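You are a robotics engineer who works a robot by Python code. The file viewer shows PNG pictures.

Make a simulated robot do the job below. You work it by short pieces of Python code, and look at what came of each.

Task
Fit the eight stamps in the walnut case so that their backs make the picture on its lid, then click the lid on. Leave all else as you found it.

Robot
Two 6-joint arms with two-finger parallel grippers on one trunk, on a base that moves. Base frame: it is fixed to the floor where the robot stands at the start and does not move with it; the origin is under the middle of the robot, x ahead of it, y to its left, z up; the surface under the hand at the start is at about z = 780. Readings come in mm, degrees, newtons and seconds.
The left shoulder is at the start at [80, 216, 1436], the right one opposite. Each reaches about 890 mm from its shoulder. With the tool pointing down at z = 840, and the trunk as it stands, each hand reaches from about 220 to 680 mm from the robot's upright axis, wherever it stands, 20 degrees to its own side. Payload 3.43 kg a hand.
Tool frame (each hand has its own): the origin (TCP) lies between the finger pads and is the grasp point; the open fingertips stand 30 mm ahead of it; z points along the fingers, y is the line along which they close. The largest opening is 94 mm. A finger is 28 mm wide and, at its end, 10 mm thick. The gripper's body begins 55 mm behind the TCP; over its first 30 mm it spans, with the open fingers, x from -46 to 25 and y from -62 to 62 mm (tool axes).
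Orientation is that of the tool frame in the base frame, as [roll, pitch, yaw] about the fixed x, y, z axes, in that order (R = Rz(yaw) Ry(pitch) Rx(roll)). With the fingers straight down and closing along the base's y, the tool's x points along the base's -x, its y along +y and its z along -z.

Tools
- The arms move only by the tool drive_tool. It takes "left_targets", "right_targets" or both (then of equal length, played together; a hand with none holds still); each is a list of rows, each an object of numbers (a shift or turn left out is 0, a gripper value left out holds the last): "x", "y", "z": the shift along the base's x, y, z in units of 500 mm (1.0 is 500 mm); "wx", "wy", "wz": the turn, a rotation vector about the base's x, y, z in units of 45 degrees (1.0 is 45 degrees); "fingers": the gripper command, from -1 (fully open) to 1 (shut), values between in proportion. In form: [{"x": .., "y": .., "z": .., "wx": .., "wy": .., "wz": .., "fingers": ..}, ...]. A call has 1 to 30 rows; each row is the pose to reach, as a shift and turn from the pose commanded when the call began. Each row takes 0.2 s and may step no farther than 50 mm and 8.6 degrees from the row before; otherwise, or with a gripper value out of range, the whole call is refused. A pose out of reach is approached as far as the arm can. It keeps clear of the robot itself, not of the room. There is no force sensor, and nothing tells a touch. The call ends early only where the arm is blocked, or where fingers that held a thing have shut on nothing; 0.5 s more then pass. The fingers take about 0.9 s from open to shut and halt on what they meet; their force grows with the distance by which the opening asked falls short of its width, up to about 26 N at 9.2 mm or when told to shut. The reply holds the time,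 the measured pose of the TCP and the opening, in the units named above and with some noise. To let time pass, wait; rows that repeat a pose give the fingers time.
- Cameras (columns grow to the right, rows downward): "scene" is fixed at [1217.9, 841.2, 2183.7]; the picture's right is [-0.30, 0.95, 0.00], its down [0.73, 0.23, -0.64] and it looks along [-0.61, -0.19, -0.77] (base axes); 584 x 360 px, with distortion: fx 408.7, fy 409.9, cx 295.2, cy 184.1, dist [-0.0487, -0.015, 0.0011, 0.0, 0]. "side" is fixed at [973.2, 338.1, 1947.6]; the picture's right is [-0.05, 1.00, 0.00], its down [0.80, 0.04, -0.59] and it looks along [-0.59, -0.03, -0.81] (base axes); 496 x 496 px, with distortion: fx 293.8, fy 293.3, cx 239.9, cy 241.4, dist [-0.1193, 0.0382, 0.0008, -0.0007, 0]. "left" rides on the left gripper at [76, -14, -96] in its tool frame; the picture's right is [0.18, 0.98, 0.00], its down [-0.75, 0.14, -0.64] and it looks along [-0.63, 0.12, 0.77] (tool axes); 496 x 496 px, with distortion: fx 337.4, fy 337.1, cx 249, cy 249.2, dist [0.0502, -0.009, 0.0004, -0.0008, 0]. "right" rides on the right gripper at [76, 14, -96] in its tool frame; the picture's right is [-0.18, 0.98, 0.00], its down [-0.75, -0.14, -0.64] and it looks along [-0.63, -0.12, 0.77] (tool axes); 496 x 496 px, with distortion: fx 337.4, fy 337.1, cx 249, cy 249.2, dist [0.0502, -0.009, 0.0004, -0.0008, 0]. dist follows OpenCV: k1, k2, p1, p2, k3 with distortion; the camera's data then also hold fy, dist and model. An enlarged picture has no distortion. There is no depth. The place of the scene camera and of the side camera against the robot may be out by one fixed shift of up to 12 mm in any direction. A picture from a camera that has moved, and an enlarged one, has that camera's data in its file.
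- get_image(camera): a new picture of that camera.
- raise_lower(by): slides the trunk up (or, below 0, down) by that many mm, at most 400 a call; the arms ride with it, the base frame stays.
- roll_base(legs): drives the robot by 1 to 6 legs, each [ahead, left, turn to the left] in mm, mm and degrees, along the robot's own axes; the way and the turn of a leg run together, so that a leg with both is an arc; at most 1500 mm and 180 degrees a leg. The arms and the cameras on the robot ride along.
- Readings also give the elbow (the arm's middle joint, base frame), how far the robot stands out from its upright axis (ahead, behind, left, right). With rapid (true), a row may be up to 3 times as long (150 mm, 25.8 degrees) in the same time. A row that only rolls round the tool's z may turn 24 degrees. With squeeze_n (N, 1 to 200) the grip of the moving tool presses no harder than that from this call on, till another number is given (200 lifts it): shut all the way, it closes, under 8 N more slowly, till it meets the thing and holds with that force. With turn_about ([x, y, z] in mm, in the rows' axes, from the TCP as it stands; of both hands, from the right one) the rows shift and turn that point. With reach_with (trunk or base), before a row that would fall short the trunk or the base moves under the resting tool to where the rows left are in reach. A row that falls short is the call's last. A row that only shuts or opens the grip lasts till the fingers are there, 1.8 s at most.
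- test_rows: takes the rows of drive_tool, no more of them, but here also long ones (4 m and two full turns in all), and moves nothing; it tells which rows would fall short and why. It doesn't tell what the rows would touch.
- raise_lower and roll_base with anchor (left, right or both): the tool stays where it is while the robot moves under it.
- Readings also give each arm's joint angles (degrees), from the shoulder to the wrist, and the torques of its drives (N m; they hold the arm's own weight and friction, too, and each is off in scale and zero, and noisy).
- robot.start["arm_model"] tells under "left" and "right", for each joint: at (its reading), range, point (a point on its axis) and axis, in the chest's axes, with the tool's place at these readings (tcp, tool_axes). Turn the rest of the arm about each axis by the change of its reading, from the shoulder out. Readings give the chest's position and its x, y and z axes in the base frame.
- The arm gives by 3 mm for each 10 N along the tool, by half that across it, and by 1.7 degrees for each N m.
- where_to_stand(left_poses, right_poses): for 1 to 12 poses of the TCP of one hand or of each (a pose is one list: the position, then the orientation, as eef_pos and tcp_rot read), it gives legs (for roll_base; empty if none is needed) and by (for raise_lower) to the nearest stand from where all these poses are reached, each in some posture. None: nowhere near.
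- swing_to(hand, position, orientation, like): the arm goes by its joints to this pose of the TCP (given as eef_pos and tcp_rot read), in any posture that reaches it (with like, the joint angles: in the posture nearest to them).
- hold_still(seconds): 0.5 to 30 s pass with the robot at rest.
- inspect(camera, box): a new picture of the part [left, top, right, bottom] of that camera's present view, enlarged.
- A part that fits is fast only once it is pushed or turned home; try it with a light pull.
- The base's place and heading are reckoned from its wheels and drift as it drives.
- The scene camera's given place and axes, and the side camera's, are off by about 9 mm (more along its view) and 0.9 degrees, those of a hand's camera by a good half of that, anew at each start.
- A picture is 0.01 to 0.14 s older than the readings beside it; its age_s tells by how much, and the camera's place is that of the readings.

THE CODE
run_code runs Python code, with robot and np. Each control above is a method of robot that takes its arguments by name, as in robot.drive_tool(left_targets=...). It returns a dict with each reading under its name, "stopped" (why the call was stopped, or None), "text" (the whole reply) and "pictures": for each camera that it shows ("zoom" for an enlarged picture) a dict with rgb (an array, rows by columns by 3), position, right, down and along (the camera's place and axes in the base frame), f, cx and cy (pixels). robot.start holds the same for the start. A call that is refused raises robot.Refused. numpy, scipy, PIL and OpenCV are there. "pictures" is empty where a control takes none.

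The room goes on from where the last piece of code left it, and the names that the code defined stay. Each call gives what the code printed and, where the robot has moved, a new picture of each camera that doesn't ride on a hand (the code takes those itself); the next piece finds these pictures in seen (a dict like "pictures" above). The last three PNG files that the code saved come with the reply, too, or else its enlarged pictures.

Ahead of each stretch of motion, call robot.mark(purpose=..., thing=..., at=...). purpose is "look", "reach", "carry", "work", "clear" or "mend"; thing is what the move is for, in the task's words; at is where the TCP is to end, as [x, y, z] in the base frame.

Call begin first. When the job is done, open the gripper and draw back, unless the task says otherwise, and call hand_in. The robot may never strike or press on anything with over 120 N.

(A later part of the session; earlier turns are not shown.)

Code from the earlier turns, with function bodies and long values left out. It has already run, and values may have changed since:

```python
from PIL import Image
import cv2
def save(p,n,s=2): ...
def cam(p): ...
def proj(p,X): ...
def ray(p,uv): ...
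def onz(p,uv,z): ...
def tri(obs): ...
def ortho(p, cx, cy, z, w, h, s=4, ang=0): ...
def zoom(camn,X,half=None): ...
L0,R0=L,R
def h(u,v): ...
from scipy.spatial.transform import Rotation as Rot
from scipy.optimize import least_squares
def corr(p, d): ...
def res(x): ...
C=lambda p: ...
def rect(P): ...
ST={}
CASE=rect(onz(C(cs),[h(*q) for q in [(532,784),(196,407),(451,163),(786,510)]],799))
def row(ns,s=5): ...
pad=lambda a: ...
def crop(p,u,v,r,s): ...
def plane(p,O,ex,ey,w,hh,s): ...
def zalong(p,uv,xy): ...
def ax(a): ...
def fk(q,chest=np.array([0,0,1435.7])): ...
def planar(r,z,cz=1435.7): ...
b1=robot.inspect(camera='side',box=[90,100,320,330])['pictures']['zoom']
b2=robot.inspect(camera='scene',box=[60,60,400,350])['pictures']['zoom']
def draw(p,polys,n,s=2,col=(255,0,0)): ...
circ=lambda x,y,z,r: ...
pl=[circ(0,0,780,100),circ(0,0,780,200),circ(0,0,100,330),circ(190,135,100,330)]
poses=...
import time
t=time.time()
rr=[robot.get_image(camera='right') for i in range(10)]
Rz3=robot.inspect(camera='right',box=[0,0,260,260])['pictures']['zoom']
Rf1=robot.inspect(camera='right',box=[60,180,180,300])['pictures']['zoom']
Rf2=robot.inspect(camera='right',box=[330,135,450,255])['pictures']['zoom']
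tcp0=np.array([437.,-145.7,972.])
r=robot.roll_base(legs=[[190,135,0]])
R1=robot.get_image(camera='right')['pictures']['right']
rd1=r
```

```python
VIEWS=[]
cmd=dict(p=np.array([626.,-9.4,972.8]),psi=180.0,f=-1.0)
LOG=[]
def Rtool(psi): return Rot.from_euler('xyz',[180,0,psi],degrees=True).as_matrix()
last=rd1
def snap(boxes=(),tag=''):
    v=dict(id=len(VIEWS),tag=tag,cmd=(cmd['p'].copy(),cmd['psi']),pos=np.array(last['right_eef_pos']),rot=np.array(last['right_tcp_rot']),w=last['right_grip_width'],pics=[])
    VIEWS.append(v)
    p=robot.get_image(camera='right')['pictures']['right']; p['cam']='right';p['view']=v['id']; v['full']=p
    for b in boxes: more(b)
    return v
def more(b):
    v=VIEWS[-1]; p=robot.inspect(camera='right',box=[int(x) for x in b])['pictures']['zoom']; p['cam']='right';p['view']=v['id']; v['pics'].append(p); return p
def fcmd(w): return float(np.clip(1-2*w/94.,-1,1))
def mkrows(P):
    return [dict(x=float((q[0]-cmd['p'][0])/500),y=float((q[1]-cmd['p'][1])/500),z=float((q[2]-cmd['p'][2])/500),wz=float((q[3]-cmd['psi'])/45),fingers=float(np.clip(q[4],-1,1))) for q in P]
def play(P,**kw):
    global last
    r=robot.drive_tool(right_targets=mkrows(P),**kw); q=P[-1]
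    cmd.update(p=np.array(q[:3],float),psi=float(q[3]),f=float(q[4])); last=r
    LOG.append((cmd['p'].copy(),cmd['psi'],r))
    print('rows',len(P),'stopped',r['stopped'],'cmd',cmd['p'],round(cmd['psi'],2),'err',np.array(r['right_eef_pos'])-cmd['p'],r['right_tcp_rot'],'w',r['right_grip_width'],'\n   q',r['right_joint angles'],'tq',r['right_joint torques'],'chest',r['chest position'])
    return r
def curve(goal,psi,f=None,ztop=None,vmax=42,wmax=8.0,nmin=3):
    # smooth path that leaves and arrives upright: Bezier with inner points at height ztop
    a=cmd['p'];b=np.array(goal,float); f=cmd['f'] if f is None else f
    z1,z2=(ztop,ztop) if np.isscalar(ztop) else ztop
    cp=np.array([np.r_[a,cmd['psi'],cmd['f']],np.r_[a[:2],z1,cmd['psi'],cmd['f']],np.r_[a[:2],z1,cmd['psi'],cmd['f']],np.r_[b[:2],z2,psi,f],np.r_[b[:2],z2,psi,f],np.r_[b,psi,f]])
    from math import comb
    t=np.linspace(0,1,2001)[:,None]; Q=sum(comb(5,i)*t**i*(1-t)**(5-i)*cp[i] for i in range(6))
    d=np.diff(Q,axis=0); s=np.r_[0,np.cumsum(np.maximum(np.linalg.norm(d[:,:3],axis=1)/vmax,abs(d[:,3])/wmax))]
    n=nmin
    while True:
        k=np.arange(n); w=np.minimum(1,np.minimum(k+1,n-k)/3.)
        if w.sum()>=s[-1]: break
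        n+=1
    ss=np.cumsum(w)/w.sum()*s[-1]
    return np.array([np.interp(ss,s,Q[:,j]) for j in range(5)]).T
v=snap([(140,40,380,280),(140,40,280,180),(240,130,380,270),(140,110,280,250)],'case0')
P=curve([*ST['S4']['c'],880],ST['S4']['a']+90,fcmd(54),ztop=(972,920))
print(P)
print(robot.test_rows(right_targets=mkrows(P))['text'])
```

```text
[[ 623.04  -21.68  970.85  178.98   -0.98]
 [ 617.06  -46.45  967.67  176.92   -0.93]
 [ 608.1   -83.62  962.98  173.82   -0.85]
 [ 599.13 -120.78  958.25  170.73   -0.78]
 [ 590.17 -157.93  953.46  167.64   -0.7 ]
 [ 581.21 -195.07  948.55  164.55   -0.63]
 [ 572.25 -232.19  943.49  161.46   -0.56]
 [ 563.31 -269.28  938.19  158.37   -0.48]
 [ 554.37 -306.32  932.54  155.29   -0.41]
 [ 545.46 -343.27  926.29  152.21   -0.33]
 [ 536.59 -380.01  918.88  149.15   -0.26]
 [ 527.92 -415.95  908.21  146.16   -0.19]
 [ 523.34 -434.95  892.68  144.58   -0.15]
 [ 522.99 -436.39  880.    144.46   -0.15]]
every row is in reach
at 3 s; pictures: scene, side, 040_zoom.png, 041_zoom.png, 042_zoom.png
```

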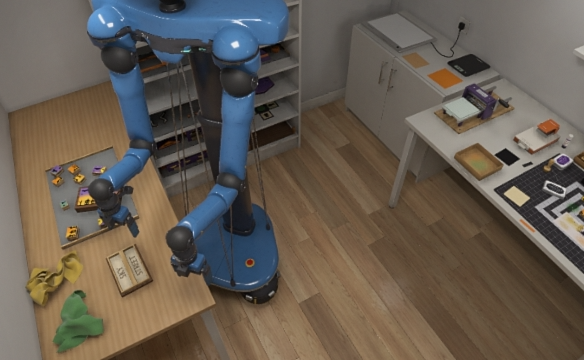

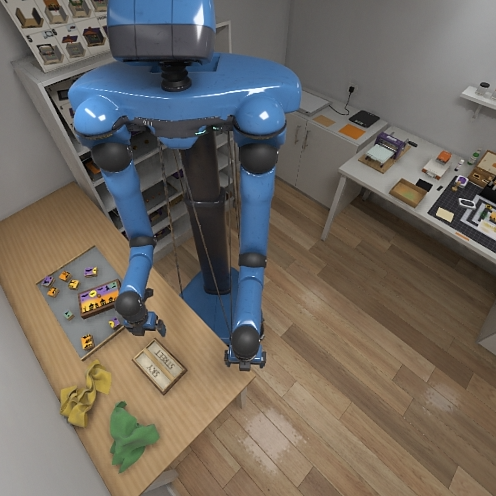

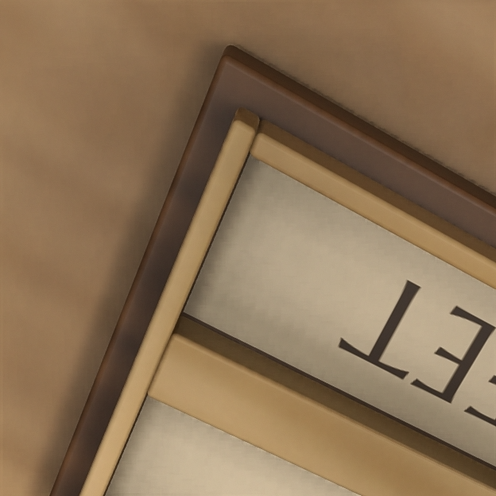

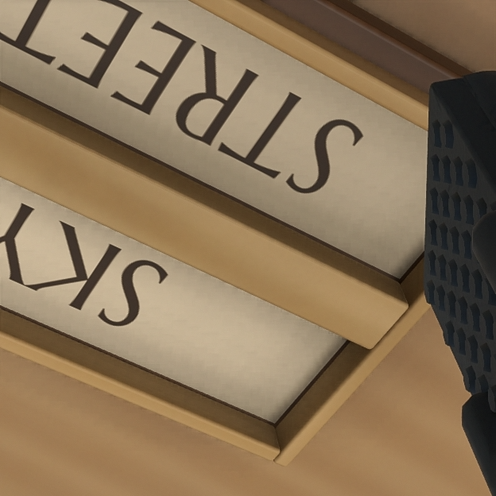

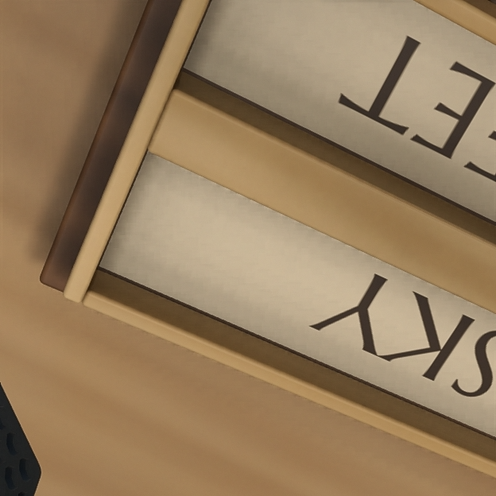

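```python
robot.mark(purpose='reach',thing='green star stamp',at=[523,-436,833])
play(P)
v=snap([(160,90,310,240),(0,0,496,330)],'S4 hover')
save(v['full'],'a.png');save(v['pics'][0],'b.png')
```

```text
rows 14 stopped None cmd [ 522.99 -436.39  880.  ] 144.46 err [0.61 1.09 0.3 ] [179.7, -0.1, 144.5] w 55.9 
   q [54.7, 13.2, 0.0, 82.2, 0.3, -95.6, -19.2] tq [-0.21, 19.7, 0.29, 7.51, -0.12, 0.13, -0.05] chest [190.0, 137.3, 1436.1]
at 6 s; pictures: scene, side, a.png, b.png
```

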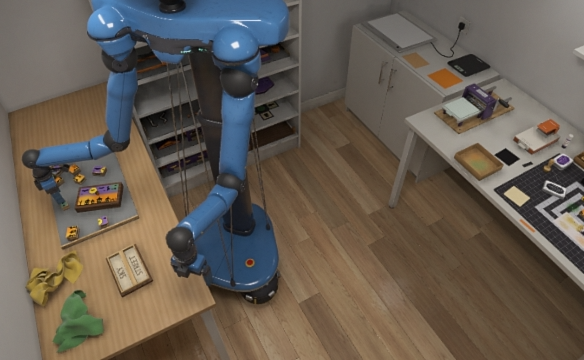

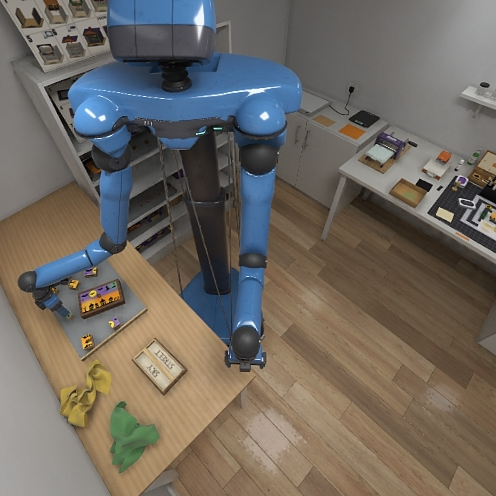

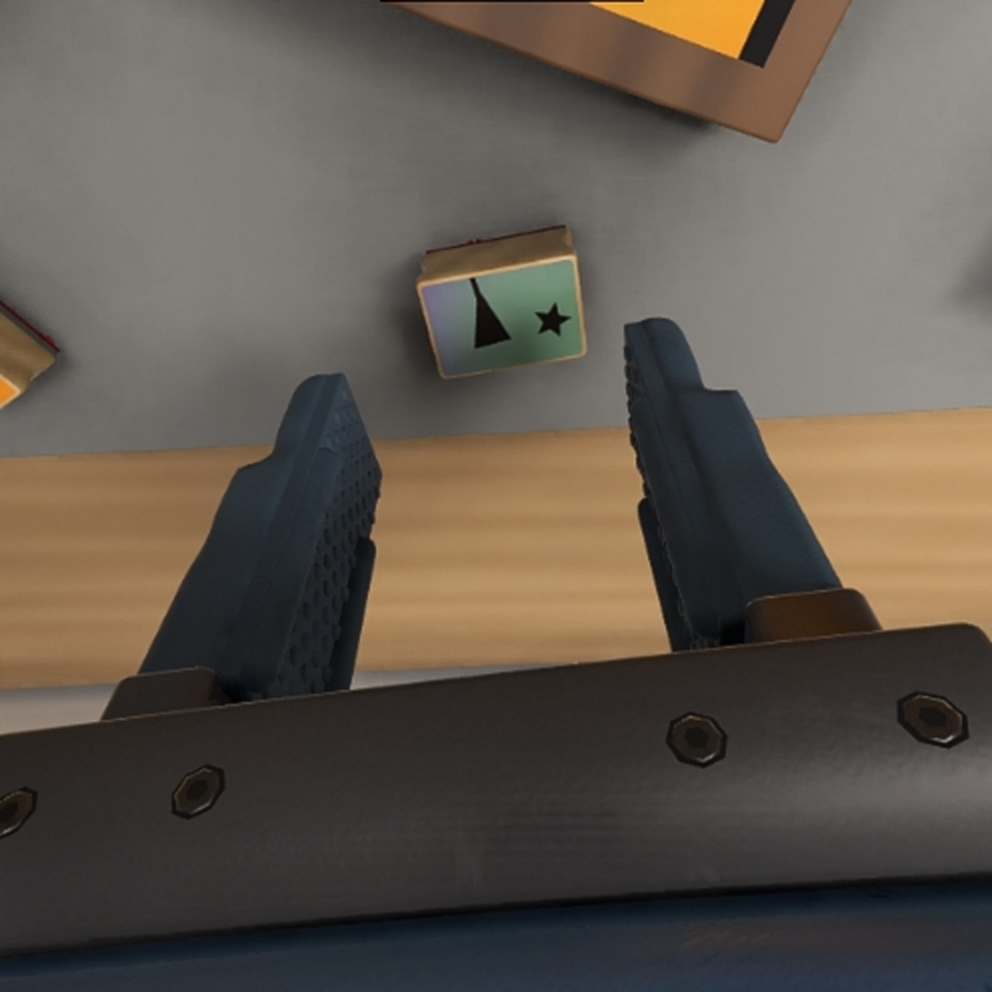

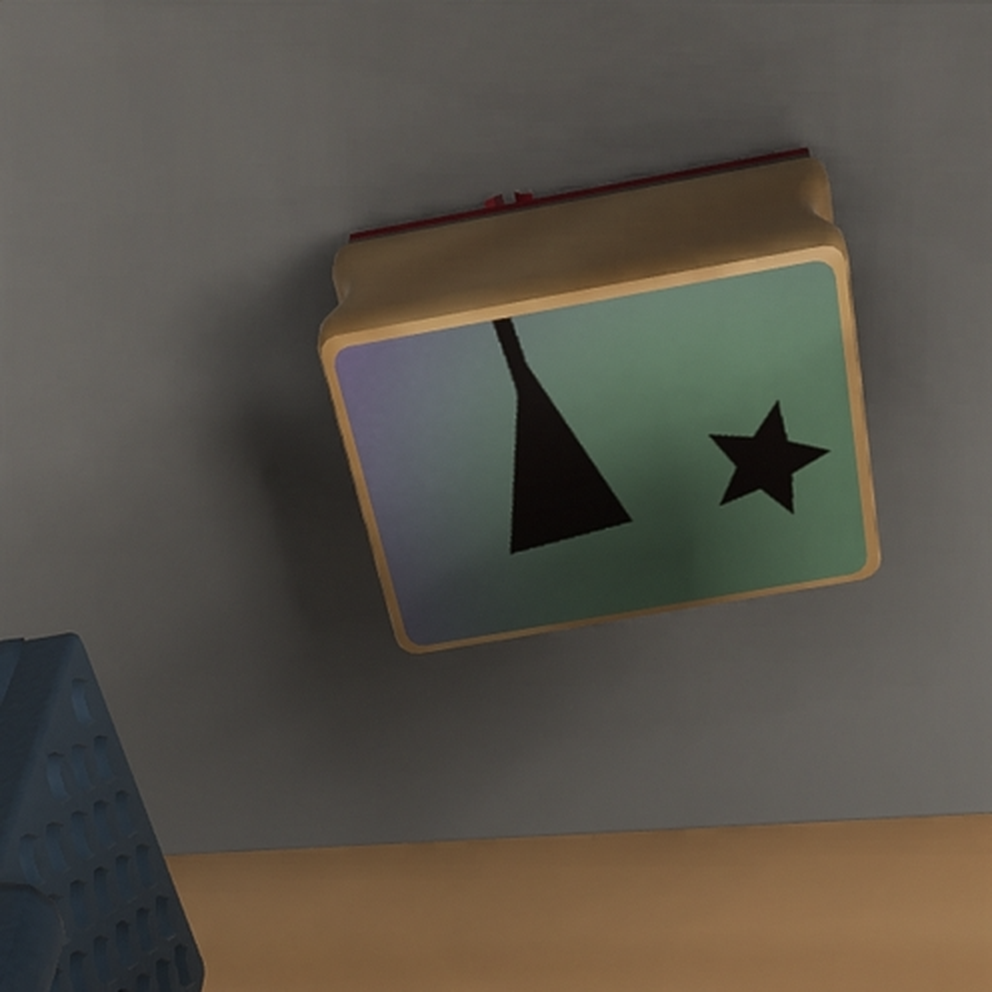

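```python
def rel(p,pos,rot):
    Rt=Rot.from_euler('xyz',rot,degrees=True).as_matrix(); Rm,c,_,_=cam(p)
    return Rt.T@(c-pos), Rot.from_matrix(Rt.T@Rm.T).as_rotvec(degrees=True)
print(rel(R0,np.array(robot.start['right_eef_pos']),robot.start['right_tcp_rot']))
print(rel(L0,np.array(robot.start['left_eef_pos']),robot.start['left_tcp_rot']))
for v in VIEWS: print(rel(v['full'],v['pos'],v['rot']))
Rf3=more((130,170,215,255)); Rf4=more((285,145,370,230))
save(Rf3,'a.png');save(Rf4,'b.png')
Image.fromarray(np.hstack([ortho(v['pics'][0],*ST['S4']['c'],811,50,60,12,ST['S4']['a']),ortho(C(v['pics'][0]),*ST['S4']['c'],811,50,60,12,ST['S4']['a'])])).save('c.png')
```

```text
(array([ 76.27,  15.13, -97.3 ]), array([-28.92, -34.91,  96.12]))
(array([ 75.9 , -15.43, -96.43]), array([-33.26, -27.53,  75.86]))
(array([ 77.41,  15.04, -96.34]), array([-28.9 , -34.84,  96.28]))
(array([ 76.19,  14.08, -96.09]), array([-29.03, -34.97,  95.99]))
at 6 s; pictures: a.png, b.png, c.png
```

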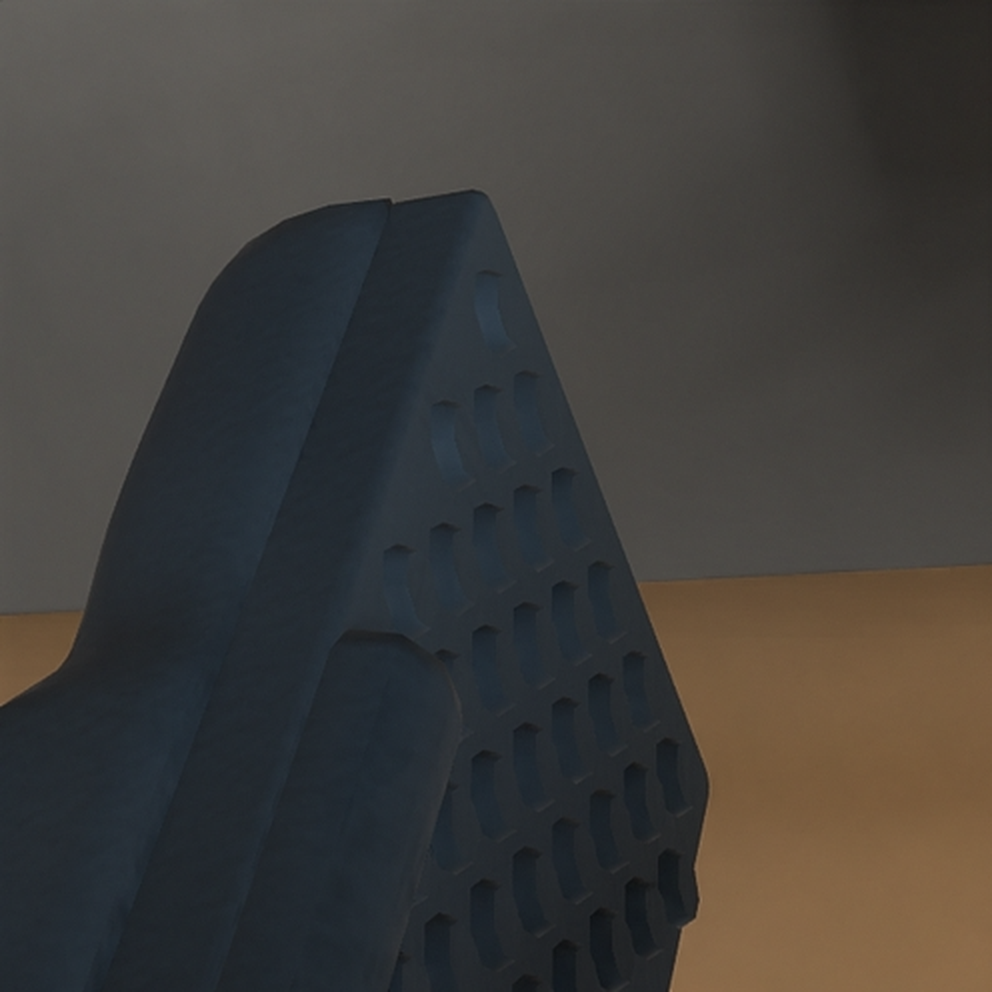

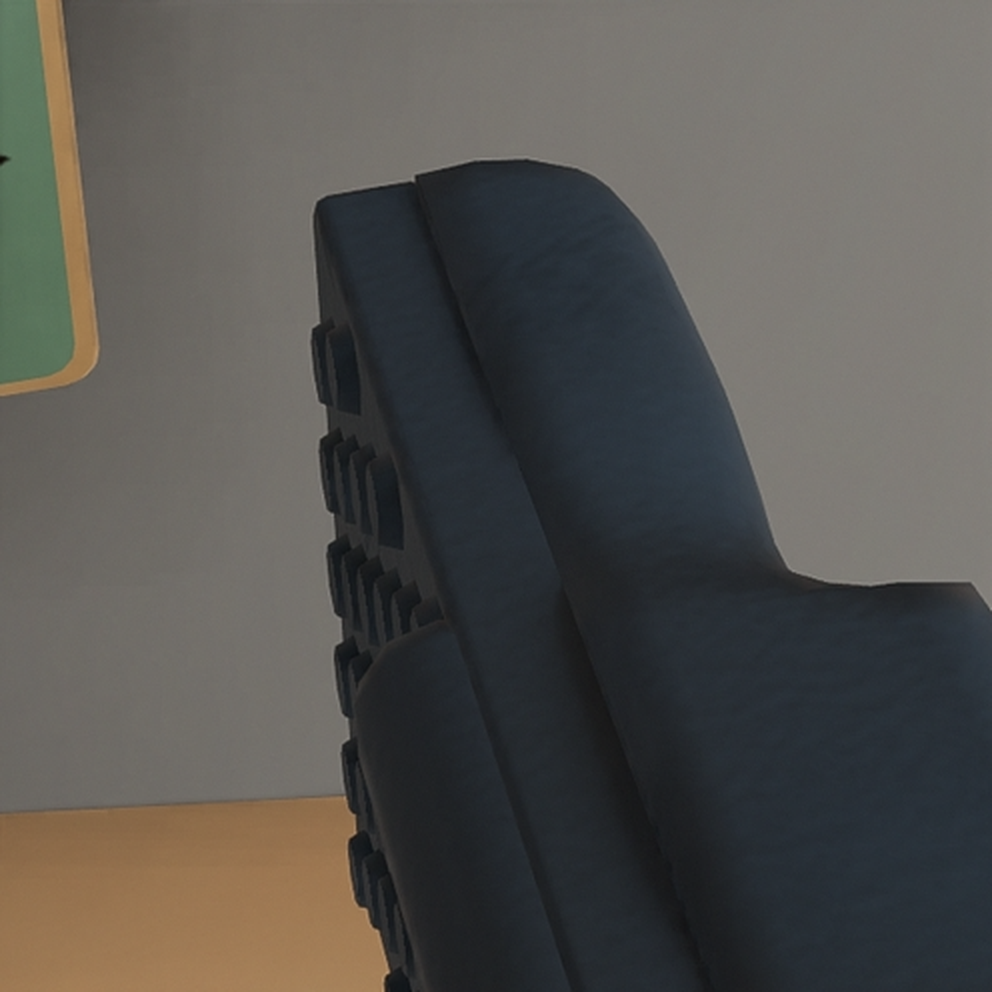

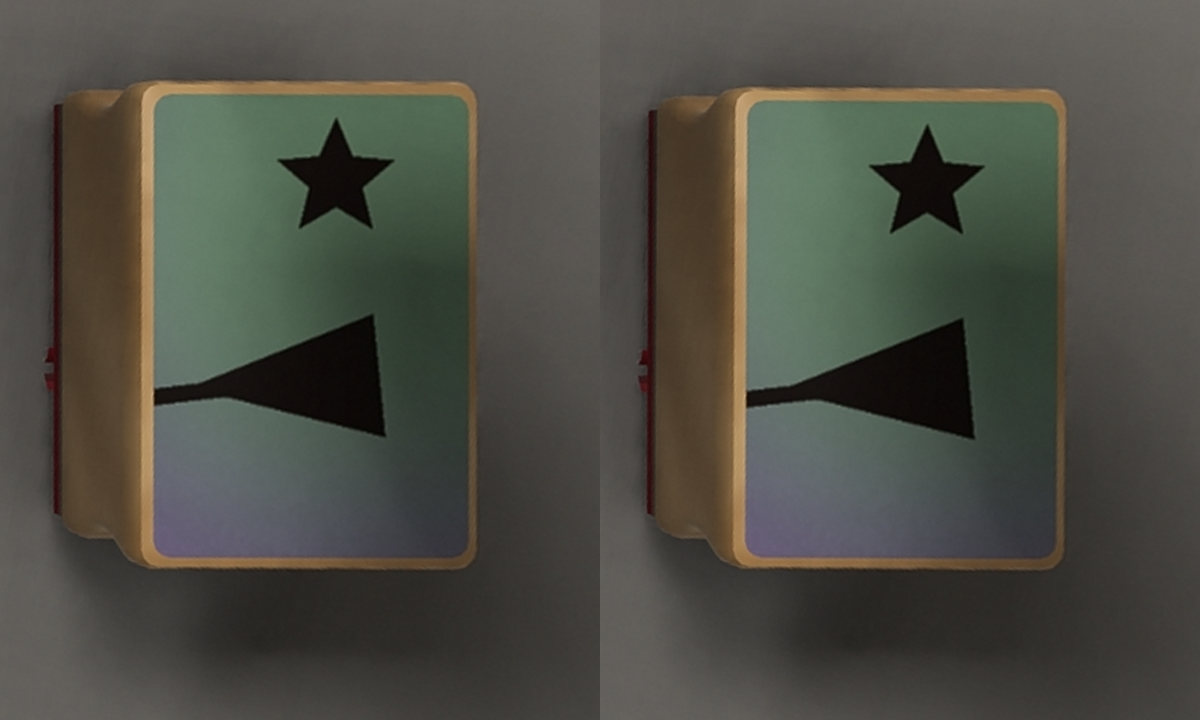

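```python
MP=np.array([76.2,14.3,-96.2]); MR=Rot.from_rotvec([-28.95,-34.91,96.12],degrees=True).as_matrix()
def posed(p,pos,Rt,m):
    q=dict(p); Rc=Rt@Rot.from_rotvec(m[3:6],degrees=True).as_matrix()@MR
    q['position']=np.array(pos)+Rt@(MP+m[:3]); q['right'],q['down'],q['along']=Rc.T; return q
FO=[(Rf1,(553,111),1,-1,93.9),(Rf1,(752,521),-1,-1,93.9),(Rf2,(268,151),1,1,93.9),(Rf2,(252,640),-1,1,93.9),(Rf3,(487,188),1,-1,55.9),(Rf3,(713,782),-1,-1,55.9),(Rf4,(312,199),1,1,55.9)]
for p,uv,sx,sy,w in FO: print(onz(posed(p,[0,0,0],np.eye(3),np.zeros(6)),[h(*uv)],30),w/2)
def fres(m,g):
    r=[]
    for p,uv,sx,sy,w in FO:
        X=onz(posed(p,[0,0,0],np.eye(3),m),[h(*uv)],g[2])[0]; r+=[(X[0]-sx*g[1])/.12,(X[1]-sy*(w/2+g[0]))/.12]
    return r+[(g[0]-1)/1,(g[1]-14)/.3,(g[2]-30)/.3]
s=least_squares(lambda x:np.r_[fres(x[:6],x[6:]),x[:3]/3,x[3:6]/.35],[0,0,0,0,0,0,1,14,30]); print(s.x,s.cost, np.sqrt(np.diag(np.linalg.inv(s.jac.T@s.jac))))
M=s.x[:6].copy()
def vpose(v):
    Rm,c,_,_=cam(v['full']); Rt=Rm.T@MR.T; return c-Rt@MP,Rt
def W(p): 
    v=VIEWS[p['view']]; return posed(p,*v.get('fit',vpose(v)),M)
def labelfit(p,c,a,z,w,d=38.0,rng=1.6,show=None,sides='LRTB'):
    # returns image points on the label's four edges (label -> wood border), and the fitted rectangle
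    s=16;out={};c=np.array(c,float)
    for it in range(3):
        Wd,Hd=round(w+10),round(d+10)
        im=ortho(p,*c,z,Wd,Hd,s,a); f=cv2.GaussianBlur(im.astype(np.float32),(0,0),1.2)+12
        lg=np.log(f); ch=np.dstack([lg[...,0]-lg[...,1],lg[...,1]-lg[...,2]])
        E={}
        for k in sides:
            A={'L':ch[:,::-1],'R':ch,'T':ch[::-1].transpose(1,0,2),'B':ch.transpose(1,0,2)}[k]
            half,ln=(w/2,d/2) if k in 'LR' else (d/2,w/2)
            n0,n1=A.shape[:2]; mid=n1/2-(1 if k in 'LT' else 0); pts=[]
            for t in np.arange(-ln+2.5,ln-2.4,1.0):
                i=int(n0/2+t*s); pr=A[i-3:i+4].mean(0)
                lo,hi=int(mid+(half-rng)*s),int(mid+(half+min(rng,0.45))*s)
                g=np.r_[0,np.linalg.norm(pr[2:]-pr[:-2],axis=1),0]; j=lo+np.argmax(g[lo:hi])
                den=g[j-1]-2*g[j]+g[j+1]; jj=j+(np.clip(.5*(g[j-1]-g[j+1])/den,-1,1) if den<0 else 0)
                pts.append(((i-n0/2)/s,(jj-mid)/s))
            pts=np.array(pts); best=None
            for i1 in range(len(pts)):
                for i2 in range(i1+5,len(pts)):
                    sl=(pts[i2,1]-pts[i1,1])/(pts[i2,0]-pts[i1,0]); e=abs(pts[:,1]-pts[i1,1]-sl*(pts[:,0]-pts[i1,0])); sc=np.minimum(e,.1).sum()
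                    if best is None or sc<best[0]: best=(sc,e<.1)
            q=pts[best[1]]
            E[k]={'L':np.c_[-q[:,1],-q[:,0]],'R':np.c_[q[:,1],-q[:,0]],'T':np.c_[q[:,0],q[:,1]],'B':np.c_[q[:,0],-q[:,1]]}[k]  # (right, up)
        def rr(x):
            o=[]
            for k,q in E.items():
                t=np.radians(x[2]); u=(q[:,0]-x[0])*np.cos(t)+(q[:,1]-x[1])*np.sin(t); vv=-(q[:,0]-x[0])*np.sin(t)+(q[:,1]-x[1])*np.cos(t)
                o+=list({'L':-u-x[3]/2,'R':u-x[3]/2,'T':vv-x[4]/2,'B':-vv-x[4]/2}[k])
            return np.r_[o,(x[3]-w)*.01,(x[4]-d)*.01]
        so=least_squares(rr,[0,0,0,w,d]); x=so.x
        uv={k:proj(p,np.r_[c,z]+q[:,:1]*ax(a-90)+q[:,1:]*ax(a)) for k,q in E.items()}
        c=c+(x[0]*ax(a-90)+x[1]*ax(a))[:2]; a+=x[2]; w,d=x[3:]; rng=min(rng,.6)
    for q in E.values():
        for u,vv in q: cv2.circle(im,(int(round(Wd*s/2+u*s)),int(round(Hd*s/2-vv*s))),2,(255,0,0),-1)
    if show: Image.fromarray(im).save(show)
    print('label c',c,'a %.2f w %.2f d %.2f rms %.3f'%(a,w,d,np.sqrt(np.mean(so.fun**2))),{k:len(q) for k,q in E.items()})
    return dict(c=c,a=a,w=w,d=d,z=z,uv=uv,p=p,im=im)
for vv in VIEWS: print(vpose(vv)[0],vv['pos'],vv['cmd'],Rot.from_matrix(vpose(vv)[1]).as_euler('xyz',degrees=True),vv['rot'])
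Image.fromarray(ortho(W(v['pics'][0]),*ST['S4']['c'],812,50,60,12,ST['S4']['a'])).save('c.png')
f1=labelfit(v['pics'][0],ST['S4']['c']+(0.9*ax(ST['S4']['a']-90)+2.8*ax(ST['S4']['a']))[:2],ST['S4']['a'],811,26.1,38.5,show='a.png')
```

```text
[[ 12.55 -50.26  30.  ]] 46.95
[[-15.18 -50.11  30.  ]] 46.95
[[12.44 47.18 30.  ]] 46.95
[[-15.74  46.99  30.  ]] 46.95
[[ 12.47 -30.68  30.  ]] 27.95
[[-15.14 -30.61  30.  ]] 27.95
[[12.43 27.75 30.  ]] 27.95
[ 0.31  1.32  3.18  0.13 -0.26 -0.11  0.59 13.66 29.97] 5.99082745744575 [0.7  0.56 0.75 0.18 0.28 0.11 0.19 0.08 0.3 ]
[624.53  -8.72 972.81] [625.9  -9.4 972.8] (array([626. ,  -9.4, 972.8]), 180.0) [179.93   0.02 179.97] [-180.     0.1 -179.9]
[ 523.69 -435.53  880.33] [ 523.6 -435.3  880.3] (array([ 522.99, -436.39,  880.  ]), 144.46023973424147) [179.73  -0.   144.61] [179.7  -0.1 144.5]
label c [ 525.36 -434.6 ] a 54.36 w 26.11 d 38.54 rms 0.017 {'L': 32, 'R': 34, 'T': 22, 'B': 22}
at 6 s; pictures: c.png, a.png
```

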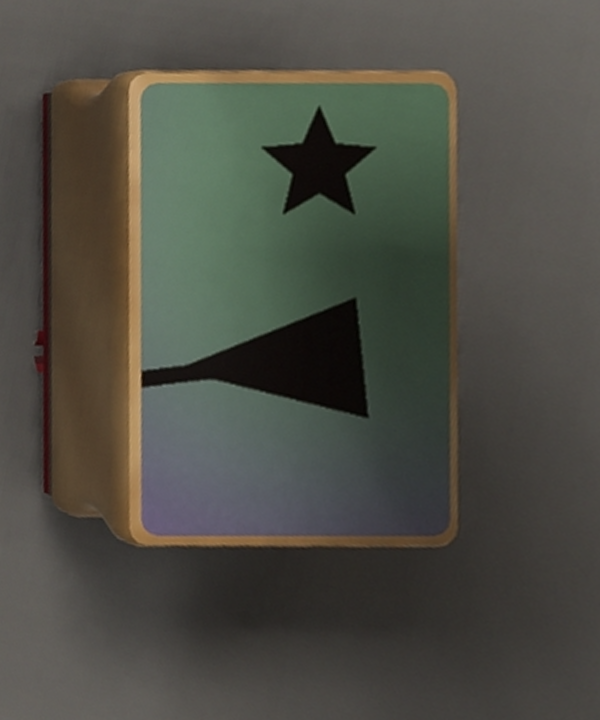

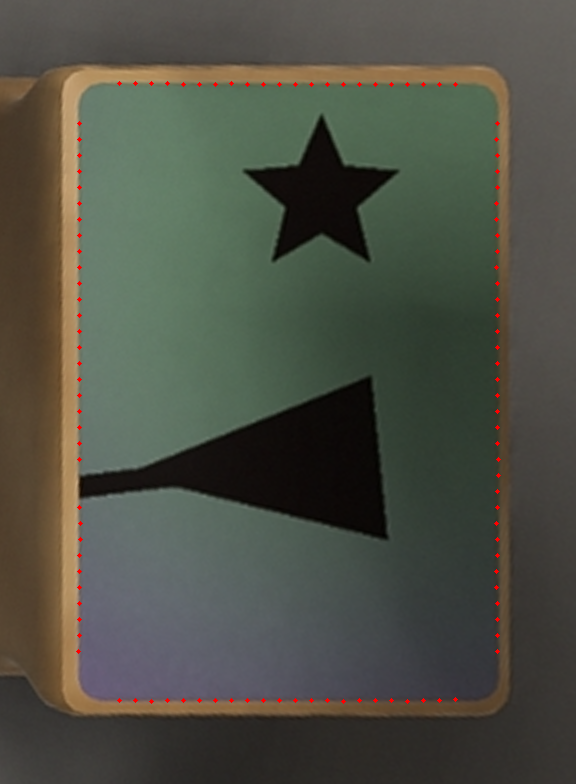

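```python
def refit(f,p=None,z=None,dlab=None):
    # rectangle from stored edge points, on height z (or on the height that gives label depth dlab)
    p=p or W(f['p']); z=f['z'] if z is None else z
    for it in range(3 if dlab else 1):
        Pk={k:onz(p,uv,z)[:,:2] for k,uv in f['uv'].items()}
        def rr(x):
            o=[]
            for k,q in Pk.items():
                u=(q-x[:2])@ax(x[2]-90)[:2]; vv=(q-x[:2])@ax(x[2])[:2]
                o+=list({'L':-u-x[3]/2,'R':u-x[3]/2,'T':vv-x[4]/2,'B':-vv-x[4]/2}[k])
            return np.r_[o,(x[3]-f['w'])*.01,(x[4]-f['d'])*.01]
        x=least_squares(rr,[*f['c'],f['a'],f['w'],f['d']]).x
        if dlab and it<2: z=p['position'][2]-(p['position'][2]-z)*dlab/x[4]
    return dict(c=x[:2],a=x[2],w=x[3],d=x[4],z=z)
g=refit(f1,dlab=38); print(g)
OBS=[('S4','mat',f1)]
tp=vpose(v)[0]
goal=np.r_[cmd['p'][:2]+g['c']-tp[:2],832.5]
play(curve(goal,cmd['psi'],ztop=(875,850),vmax=22))
v=snap([(165,150,325,310)],'S4 grasp')
f2=labelfit(W(v['pics'][0]),g['c'],g['a'],g['z'],g['w'],38,show='b.png'); save(v['full'],'a.png'); print(refit(f2,dlab=38))
print(vpose(v)[0],v['pos'],Rot.from_matrix(vpose(v)[1]).as_euler('xyz',degrees=True))
```

```text
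{'c': array([ 525.58, -433.19]), 'a': np.float64(54.51706334513434), 'w': np.float64(25.794633477234758), 'd': np.float64(37.99999999999106), 'z': np.float64(810.5395050507236)}
rows 5 stopped None cmd [ 524.88 -434.06  832.5 ] 144.46 err [ 1.32 -0.64 -1.7 ] [179.7, -0.1, 144.5] w 55.9 
   q [54.3, 14.0, 0.0, 72.4, 0.2, -86.6, -18.9] tq [0.34, 19.82, 0.28, 7.64, -0.04, 0.16, -0.06] chest [189.9, 137.0, 1436.1]
label c [ 525.89 -433.41] a 54.57 w 25.86 d 35.97 rms 0.071 {'L': 30, 'R': 32, 'T': 7, 'B': 21}
{'c': array([ 528.87, -436.6 ]), 'a': np.float64(54.568468734705), 'w': np.float64(27.319781393286306), 'd': np.float64(37.99999999929628), 'z': np.float64(804.087244217493)}
[ 526.47 -433.29  831.84] [ 526.2 -434.7  830.8] [179.74  -0.07 144.69]
at 7 s; pictures: scene, side, b.png, a.png
```

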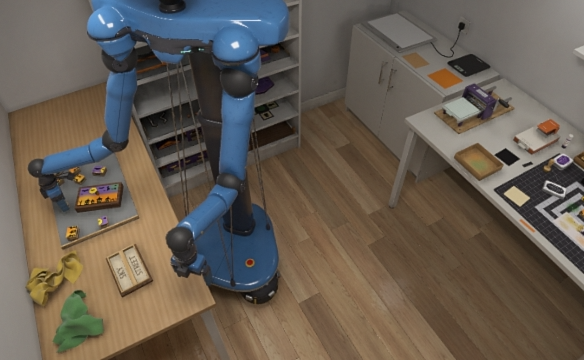

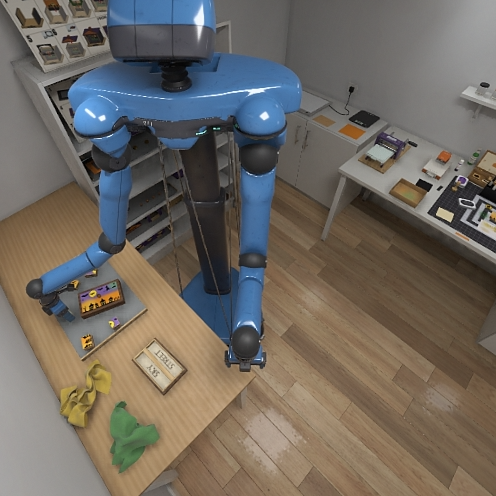

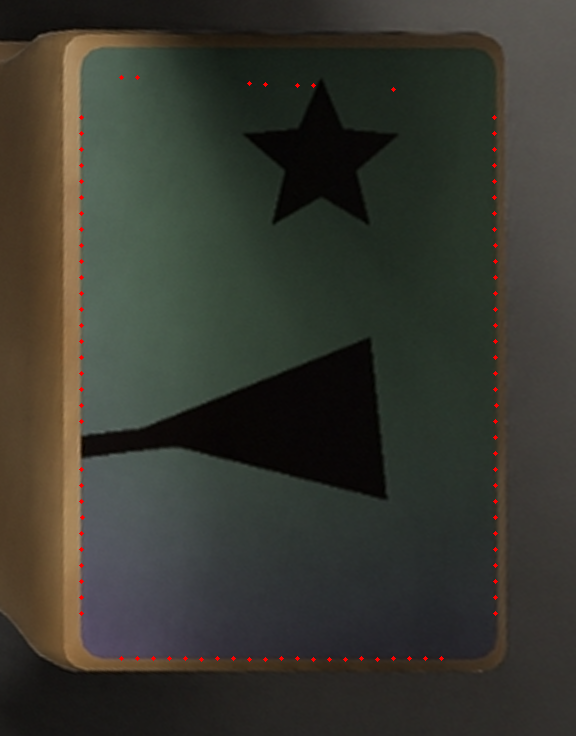

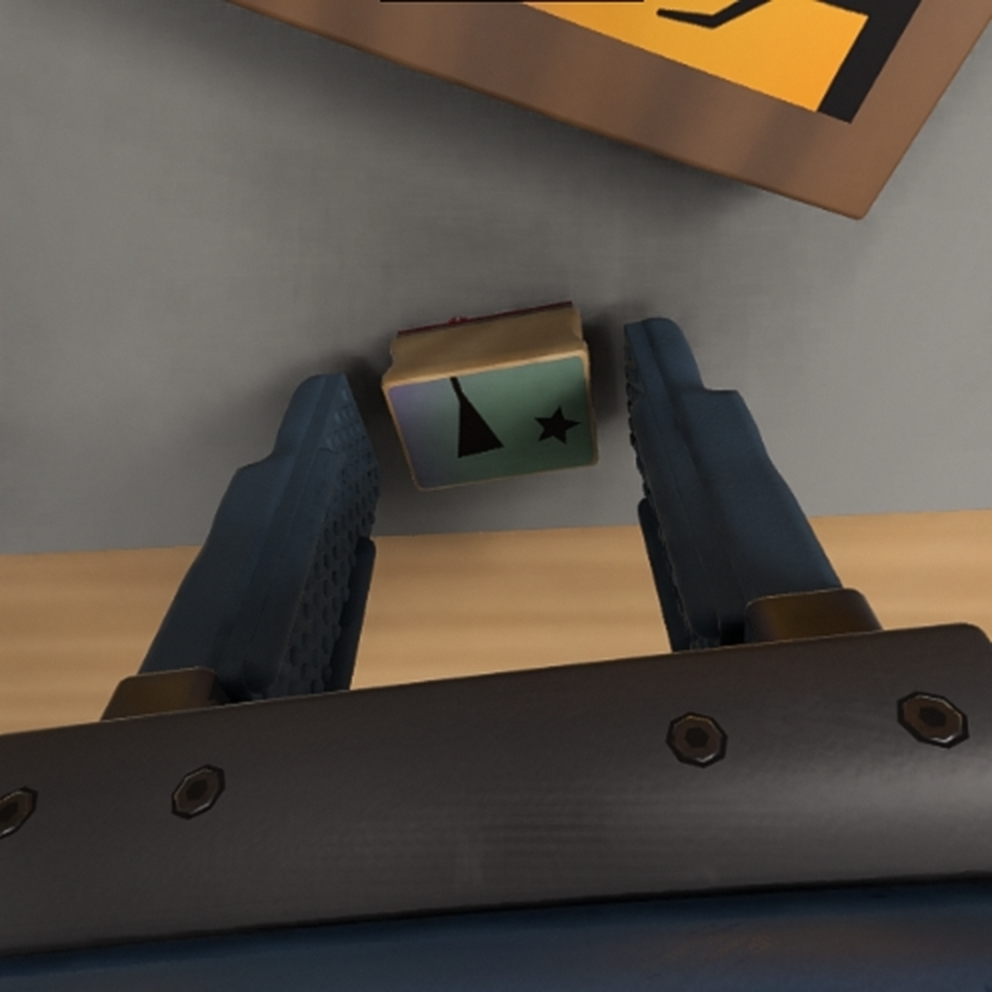

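```python
def coarse(p,c,a,z,w,d=38.,R=5,tol=.7,angs=(0,)):
    s=10; Wd,Hd=round(w+2*R+6),round(d+2*R+6); best=None
    for da in angs:
        im=ortho(p,*c,z,Wd,Hd,s,a+da); f=cv2.GaussianBlur(im.astype(np.float32),(0,0),1.2)+12
        lg=np.log(f); ch=np.dstack([lg[...,0]-lg[...,1],lg[...,1]-lg[...,2]]); o=[]
        for A,size,ln in ((ch,w,d),(ch.transpose(1,0,2),d,w)):
            n0,n1=A.shape[:2]; k=int((ln/2-3)*s)
            g=np.minimum(np.linalg.norm(np.gradient(A[n0//2-k:n0//2+k],axis=1),axis=2),.03).mean(0)
            b=max((g[i]*g[i+L],i,L) for L in range(int((size-tol)*s),int((size+tol)*s)+1) for i in range(n1-L))
            o.append((b[0],(b[1]+b[2]/2-n1/2)/s,b[2]/s))
        sc=o[0][0]*o[1][0]
        if best is None or sc>best[0]: best=(sc,np.array(c)+(o[0][1]*ax(a+da-90)-o[1][1]*ax(a+da))[:2],a+da,o[0][2],o[1][2])
    return best[1:]
def fit(p,c,a,z,w,d=38.,show=None,R=5,tol=.7,angs=(-1,0,1),sides='LRTB'):
    c,a,w,d=coarse(p,c,a,z,w,d,R,tol,angs); return labelfit(p,c,a,z,w,d,.6,show,sides)
f2=fit(W(v['pics'][0]),g['c'],g['a'],g['z'],g['w'],38,show='b.png'); print(refit(f2,dlab=38))
OBS.append(('S4','mat',f2))
for dl in (37.5,37.8,38,38.3): print(dl,refit(f1,dlab=dl),'\n   ',refit(f2,dlab=dl))
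g=refit(f2,dlab=38)
O=np.r_[g['c'],g['z']-10]+ax(g['a']+90)*(g['w']/2+1)
O2=np.r_[g['c'],g['z']-10]+ax(g['a']+90)*(g['w']/2)
Image.fromarray(np.hstack([plane(W(v['pics'][0]),OO,ax(g['a']+180),[0,0,1],50,50,12) for OO in (O,O2)])).save('a.png')
```

```text
label c [ 526.52 -432.52] a 54.63 w 25.86 d 38.16 rms 0.020 {'L': 32, 'R': 34, 'T': 21, 'B': 21}
{'c': array([ 526.29, -432.28]), 'a': np.float64(54.63307858295669), 'w': np.float64(25.749519861096736), 'd': np.float64(37.999999999989804), 'z': np.float64(811.0287688523658)}
37.5 {'c': array([ 524.85, -432.48]), 'a': np.float64(54.51706325114874), 'w': np.float64(25.455229360653135), 'd': np.float64(37.50000000003404), 'z': np.float64(812.6827846240532)} 
    {'c': array([ 525.59, -431.55]), 'a': np.float64(54.63307848988322), 'w': np.float64(25.41070921338248), 'd': np.float64(37.500000000061206), 'z': np.float64(812.5287671991794)}
37.8 {'c': array([ 525.29, -432.91]), 'a': np.float64(54.51706330750118), 'w': np.float64(25.658871830604323), 'd': np.float64(37.80000000000831), 'z': np.float64(811.3968168800568)} 
    {'c': array([ 526.01, -431.99]), 'a': np.float64(54.633078546022794), 'w': np.float64(25.61399560201803), 'd': np.float64(37.800000000033236), 'z': np.float64(811.6287681910828)}
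38 {'c': array([ 525.58, -433.19]), 'a': np.float64(54.51706334513434), 'w': np.float64(25.794633477234758), 'd': np.float64(37.99999999999106), 'z': np.float64(810.5395050507236)} 
    {'c': array([ 526.29, -432.28]), 'a': np.float64(54.63307858295669), 'w': np.float64(25.749519861096736), 'd': np.float64(37.999999999989804), 'z': np.float64(811.0287688523658)}
38.3 {'c': array([ 526.02, -433.62]), 'a': np.float64(54.517063399971946), 'w': np.float64(25.99827594718687), 'd': np.float64(38.29999999996519), 'z': np.float64(809.2535373067249)} 
    {'c': array([ 526.71, -432.72]), 'a': np.float64(54.63307863730559), 'w': np.float64(25.952806249735204), 'd': np.float64(38.29999999997188), 'z': np.float64(810.1287698442803)}
at 7 s; pictures: b.png, a.png
```

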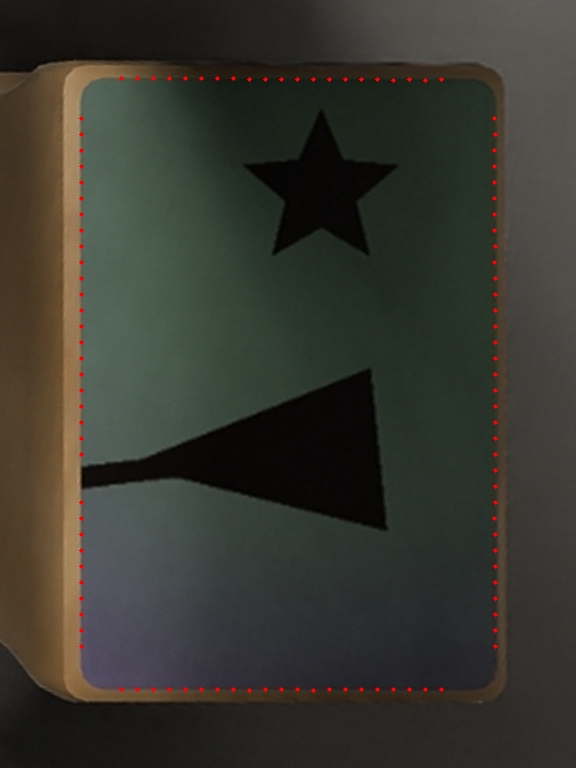

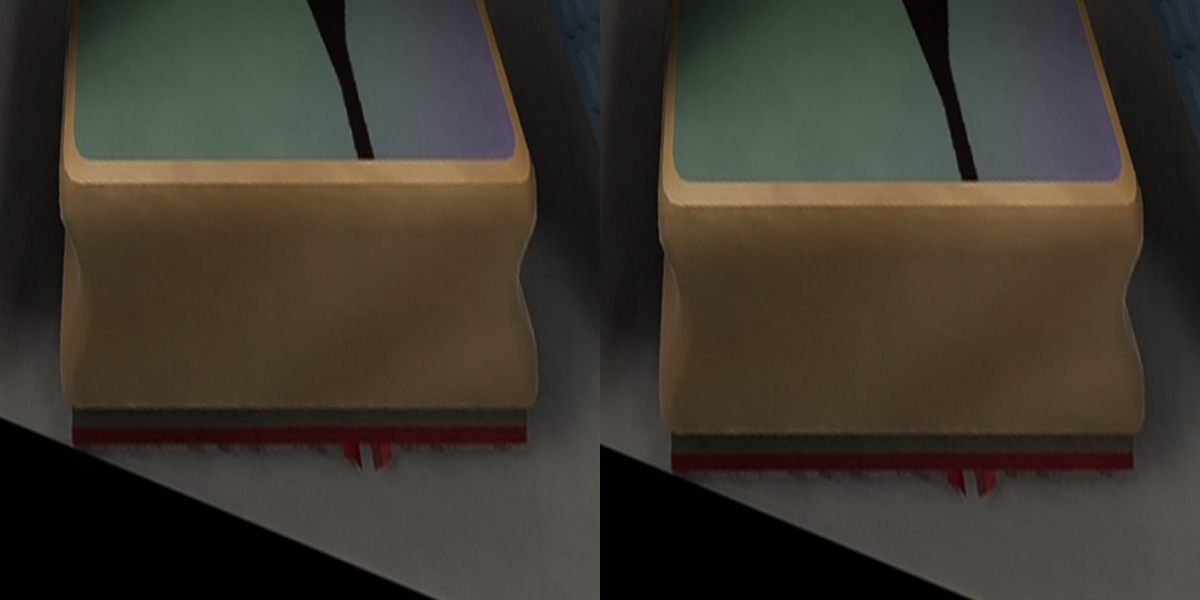

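```python
play([[*cmd['p'],cmd['psi'],1.0]],squeeze_n=14)
v=snap([(165,150,325,310)],'S4 closed')
f3=fit(W(v['pics'][0]),g['c'],g['a'],g['z'],g['w'],38); print(refit(f3,dlab=38))
def inhand(f,dlab=38):
    # stamp relative to the TCP, in a level frame with psi=180 (x away from the camera)
    p=posed(f['p'],[0,0,0],Rtool(180),M); v=VIEWS[f['p']['view']]
    return refit(dict(f,c=np.zeros(2),a=f['a']-v['cmd'][1]+180),p,-21,dlab)
print(inhand(f2),inhand(f3),sep='\n')
print(vpose(v)[0],v['pos'],Rot.from_matrix(vpose(v)[1]).as_euler('xyz',degrees=True))
save(v['pics'][0],'a.png')
Image.fromarray(ortho(W(VIEWS[0]['pics'][0]),*CASE['c'],798,210,140,6,CASE['a'])).save('b.png')
```

```text
rows 1 stopped None cmd [ 524.88 -434.06  832.5 ] 144.46 err [ 0.92 -0.44 -1.5 ] [179.7, -0.1, 144.5] w 39.2 
   q [54.3, 13.9, 0.0, 72.6, 0.2, -86.6, -18.9] tq [0.1, 18.78, 0.33, 7.18, 0.03, -0.05, -0.1] chest [189.9, 137.0, 1436.1]
label c [ 524.6  -433.14] a 54.79 w 25.81 d 37.79 rms 0.062 {'L': 31, 'R': 33, 'T': 11, 'B': 16}
{'c': array([ 524.89, -433.45]), 'a': np.float64(54.791067490748055), 'w': np.float64(25.950004399699232), 'd': np.float64(37.99999999987724), 'z': np.float64(810.3903309730307)}
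{'c': array([-0.75,  0.62]), 'a': np.float64(90.08726749294948), 'w': np.float64(25.755239853085886), 'd': np.float64(38.00000000000768), 'z': np.float64(-20.749952489259968)}
{'c': array([-0.73, -1.12]), 'a': np.float64(90.27331068637827), 'w': np.float64(25.953487677430637), 'd': np.float64(37.99999999840217), 'z': np.float64(-21.626386840693044)}
[ 526.06 -433.04  832.07] [ 525.8 -434.5  831. ] [179.75  -0.05 144.66]
at 9 s; pictures: scene, side, a.png, b.png
```

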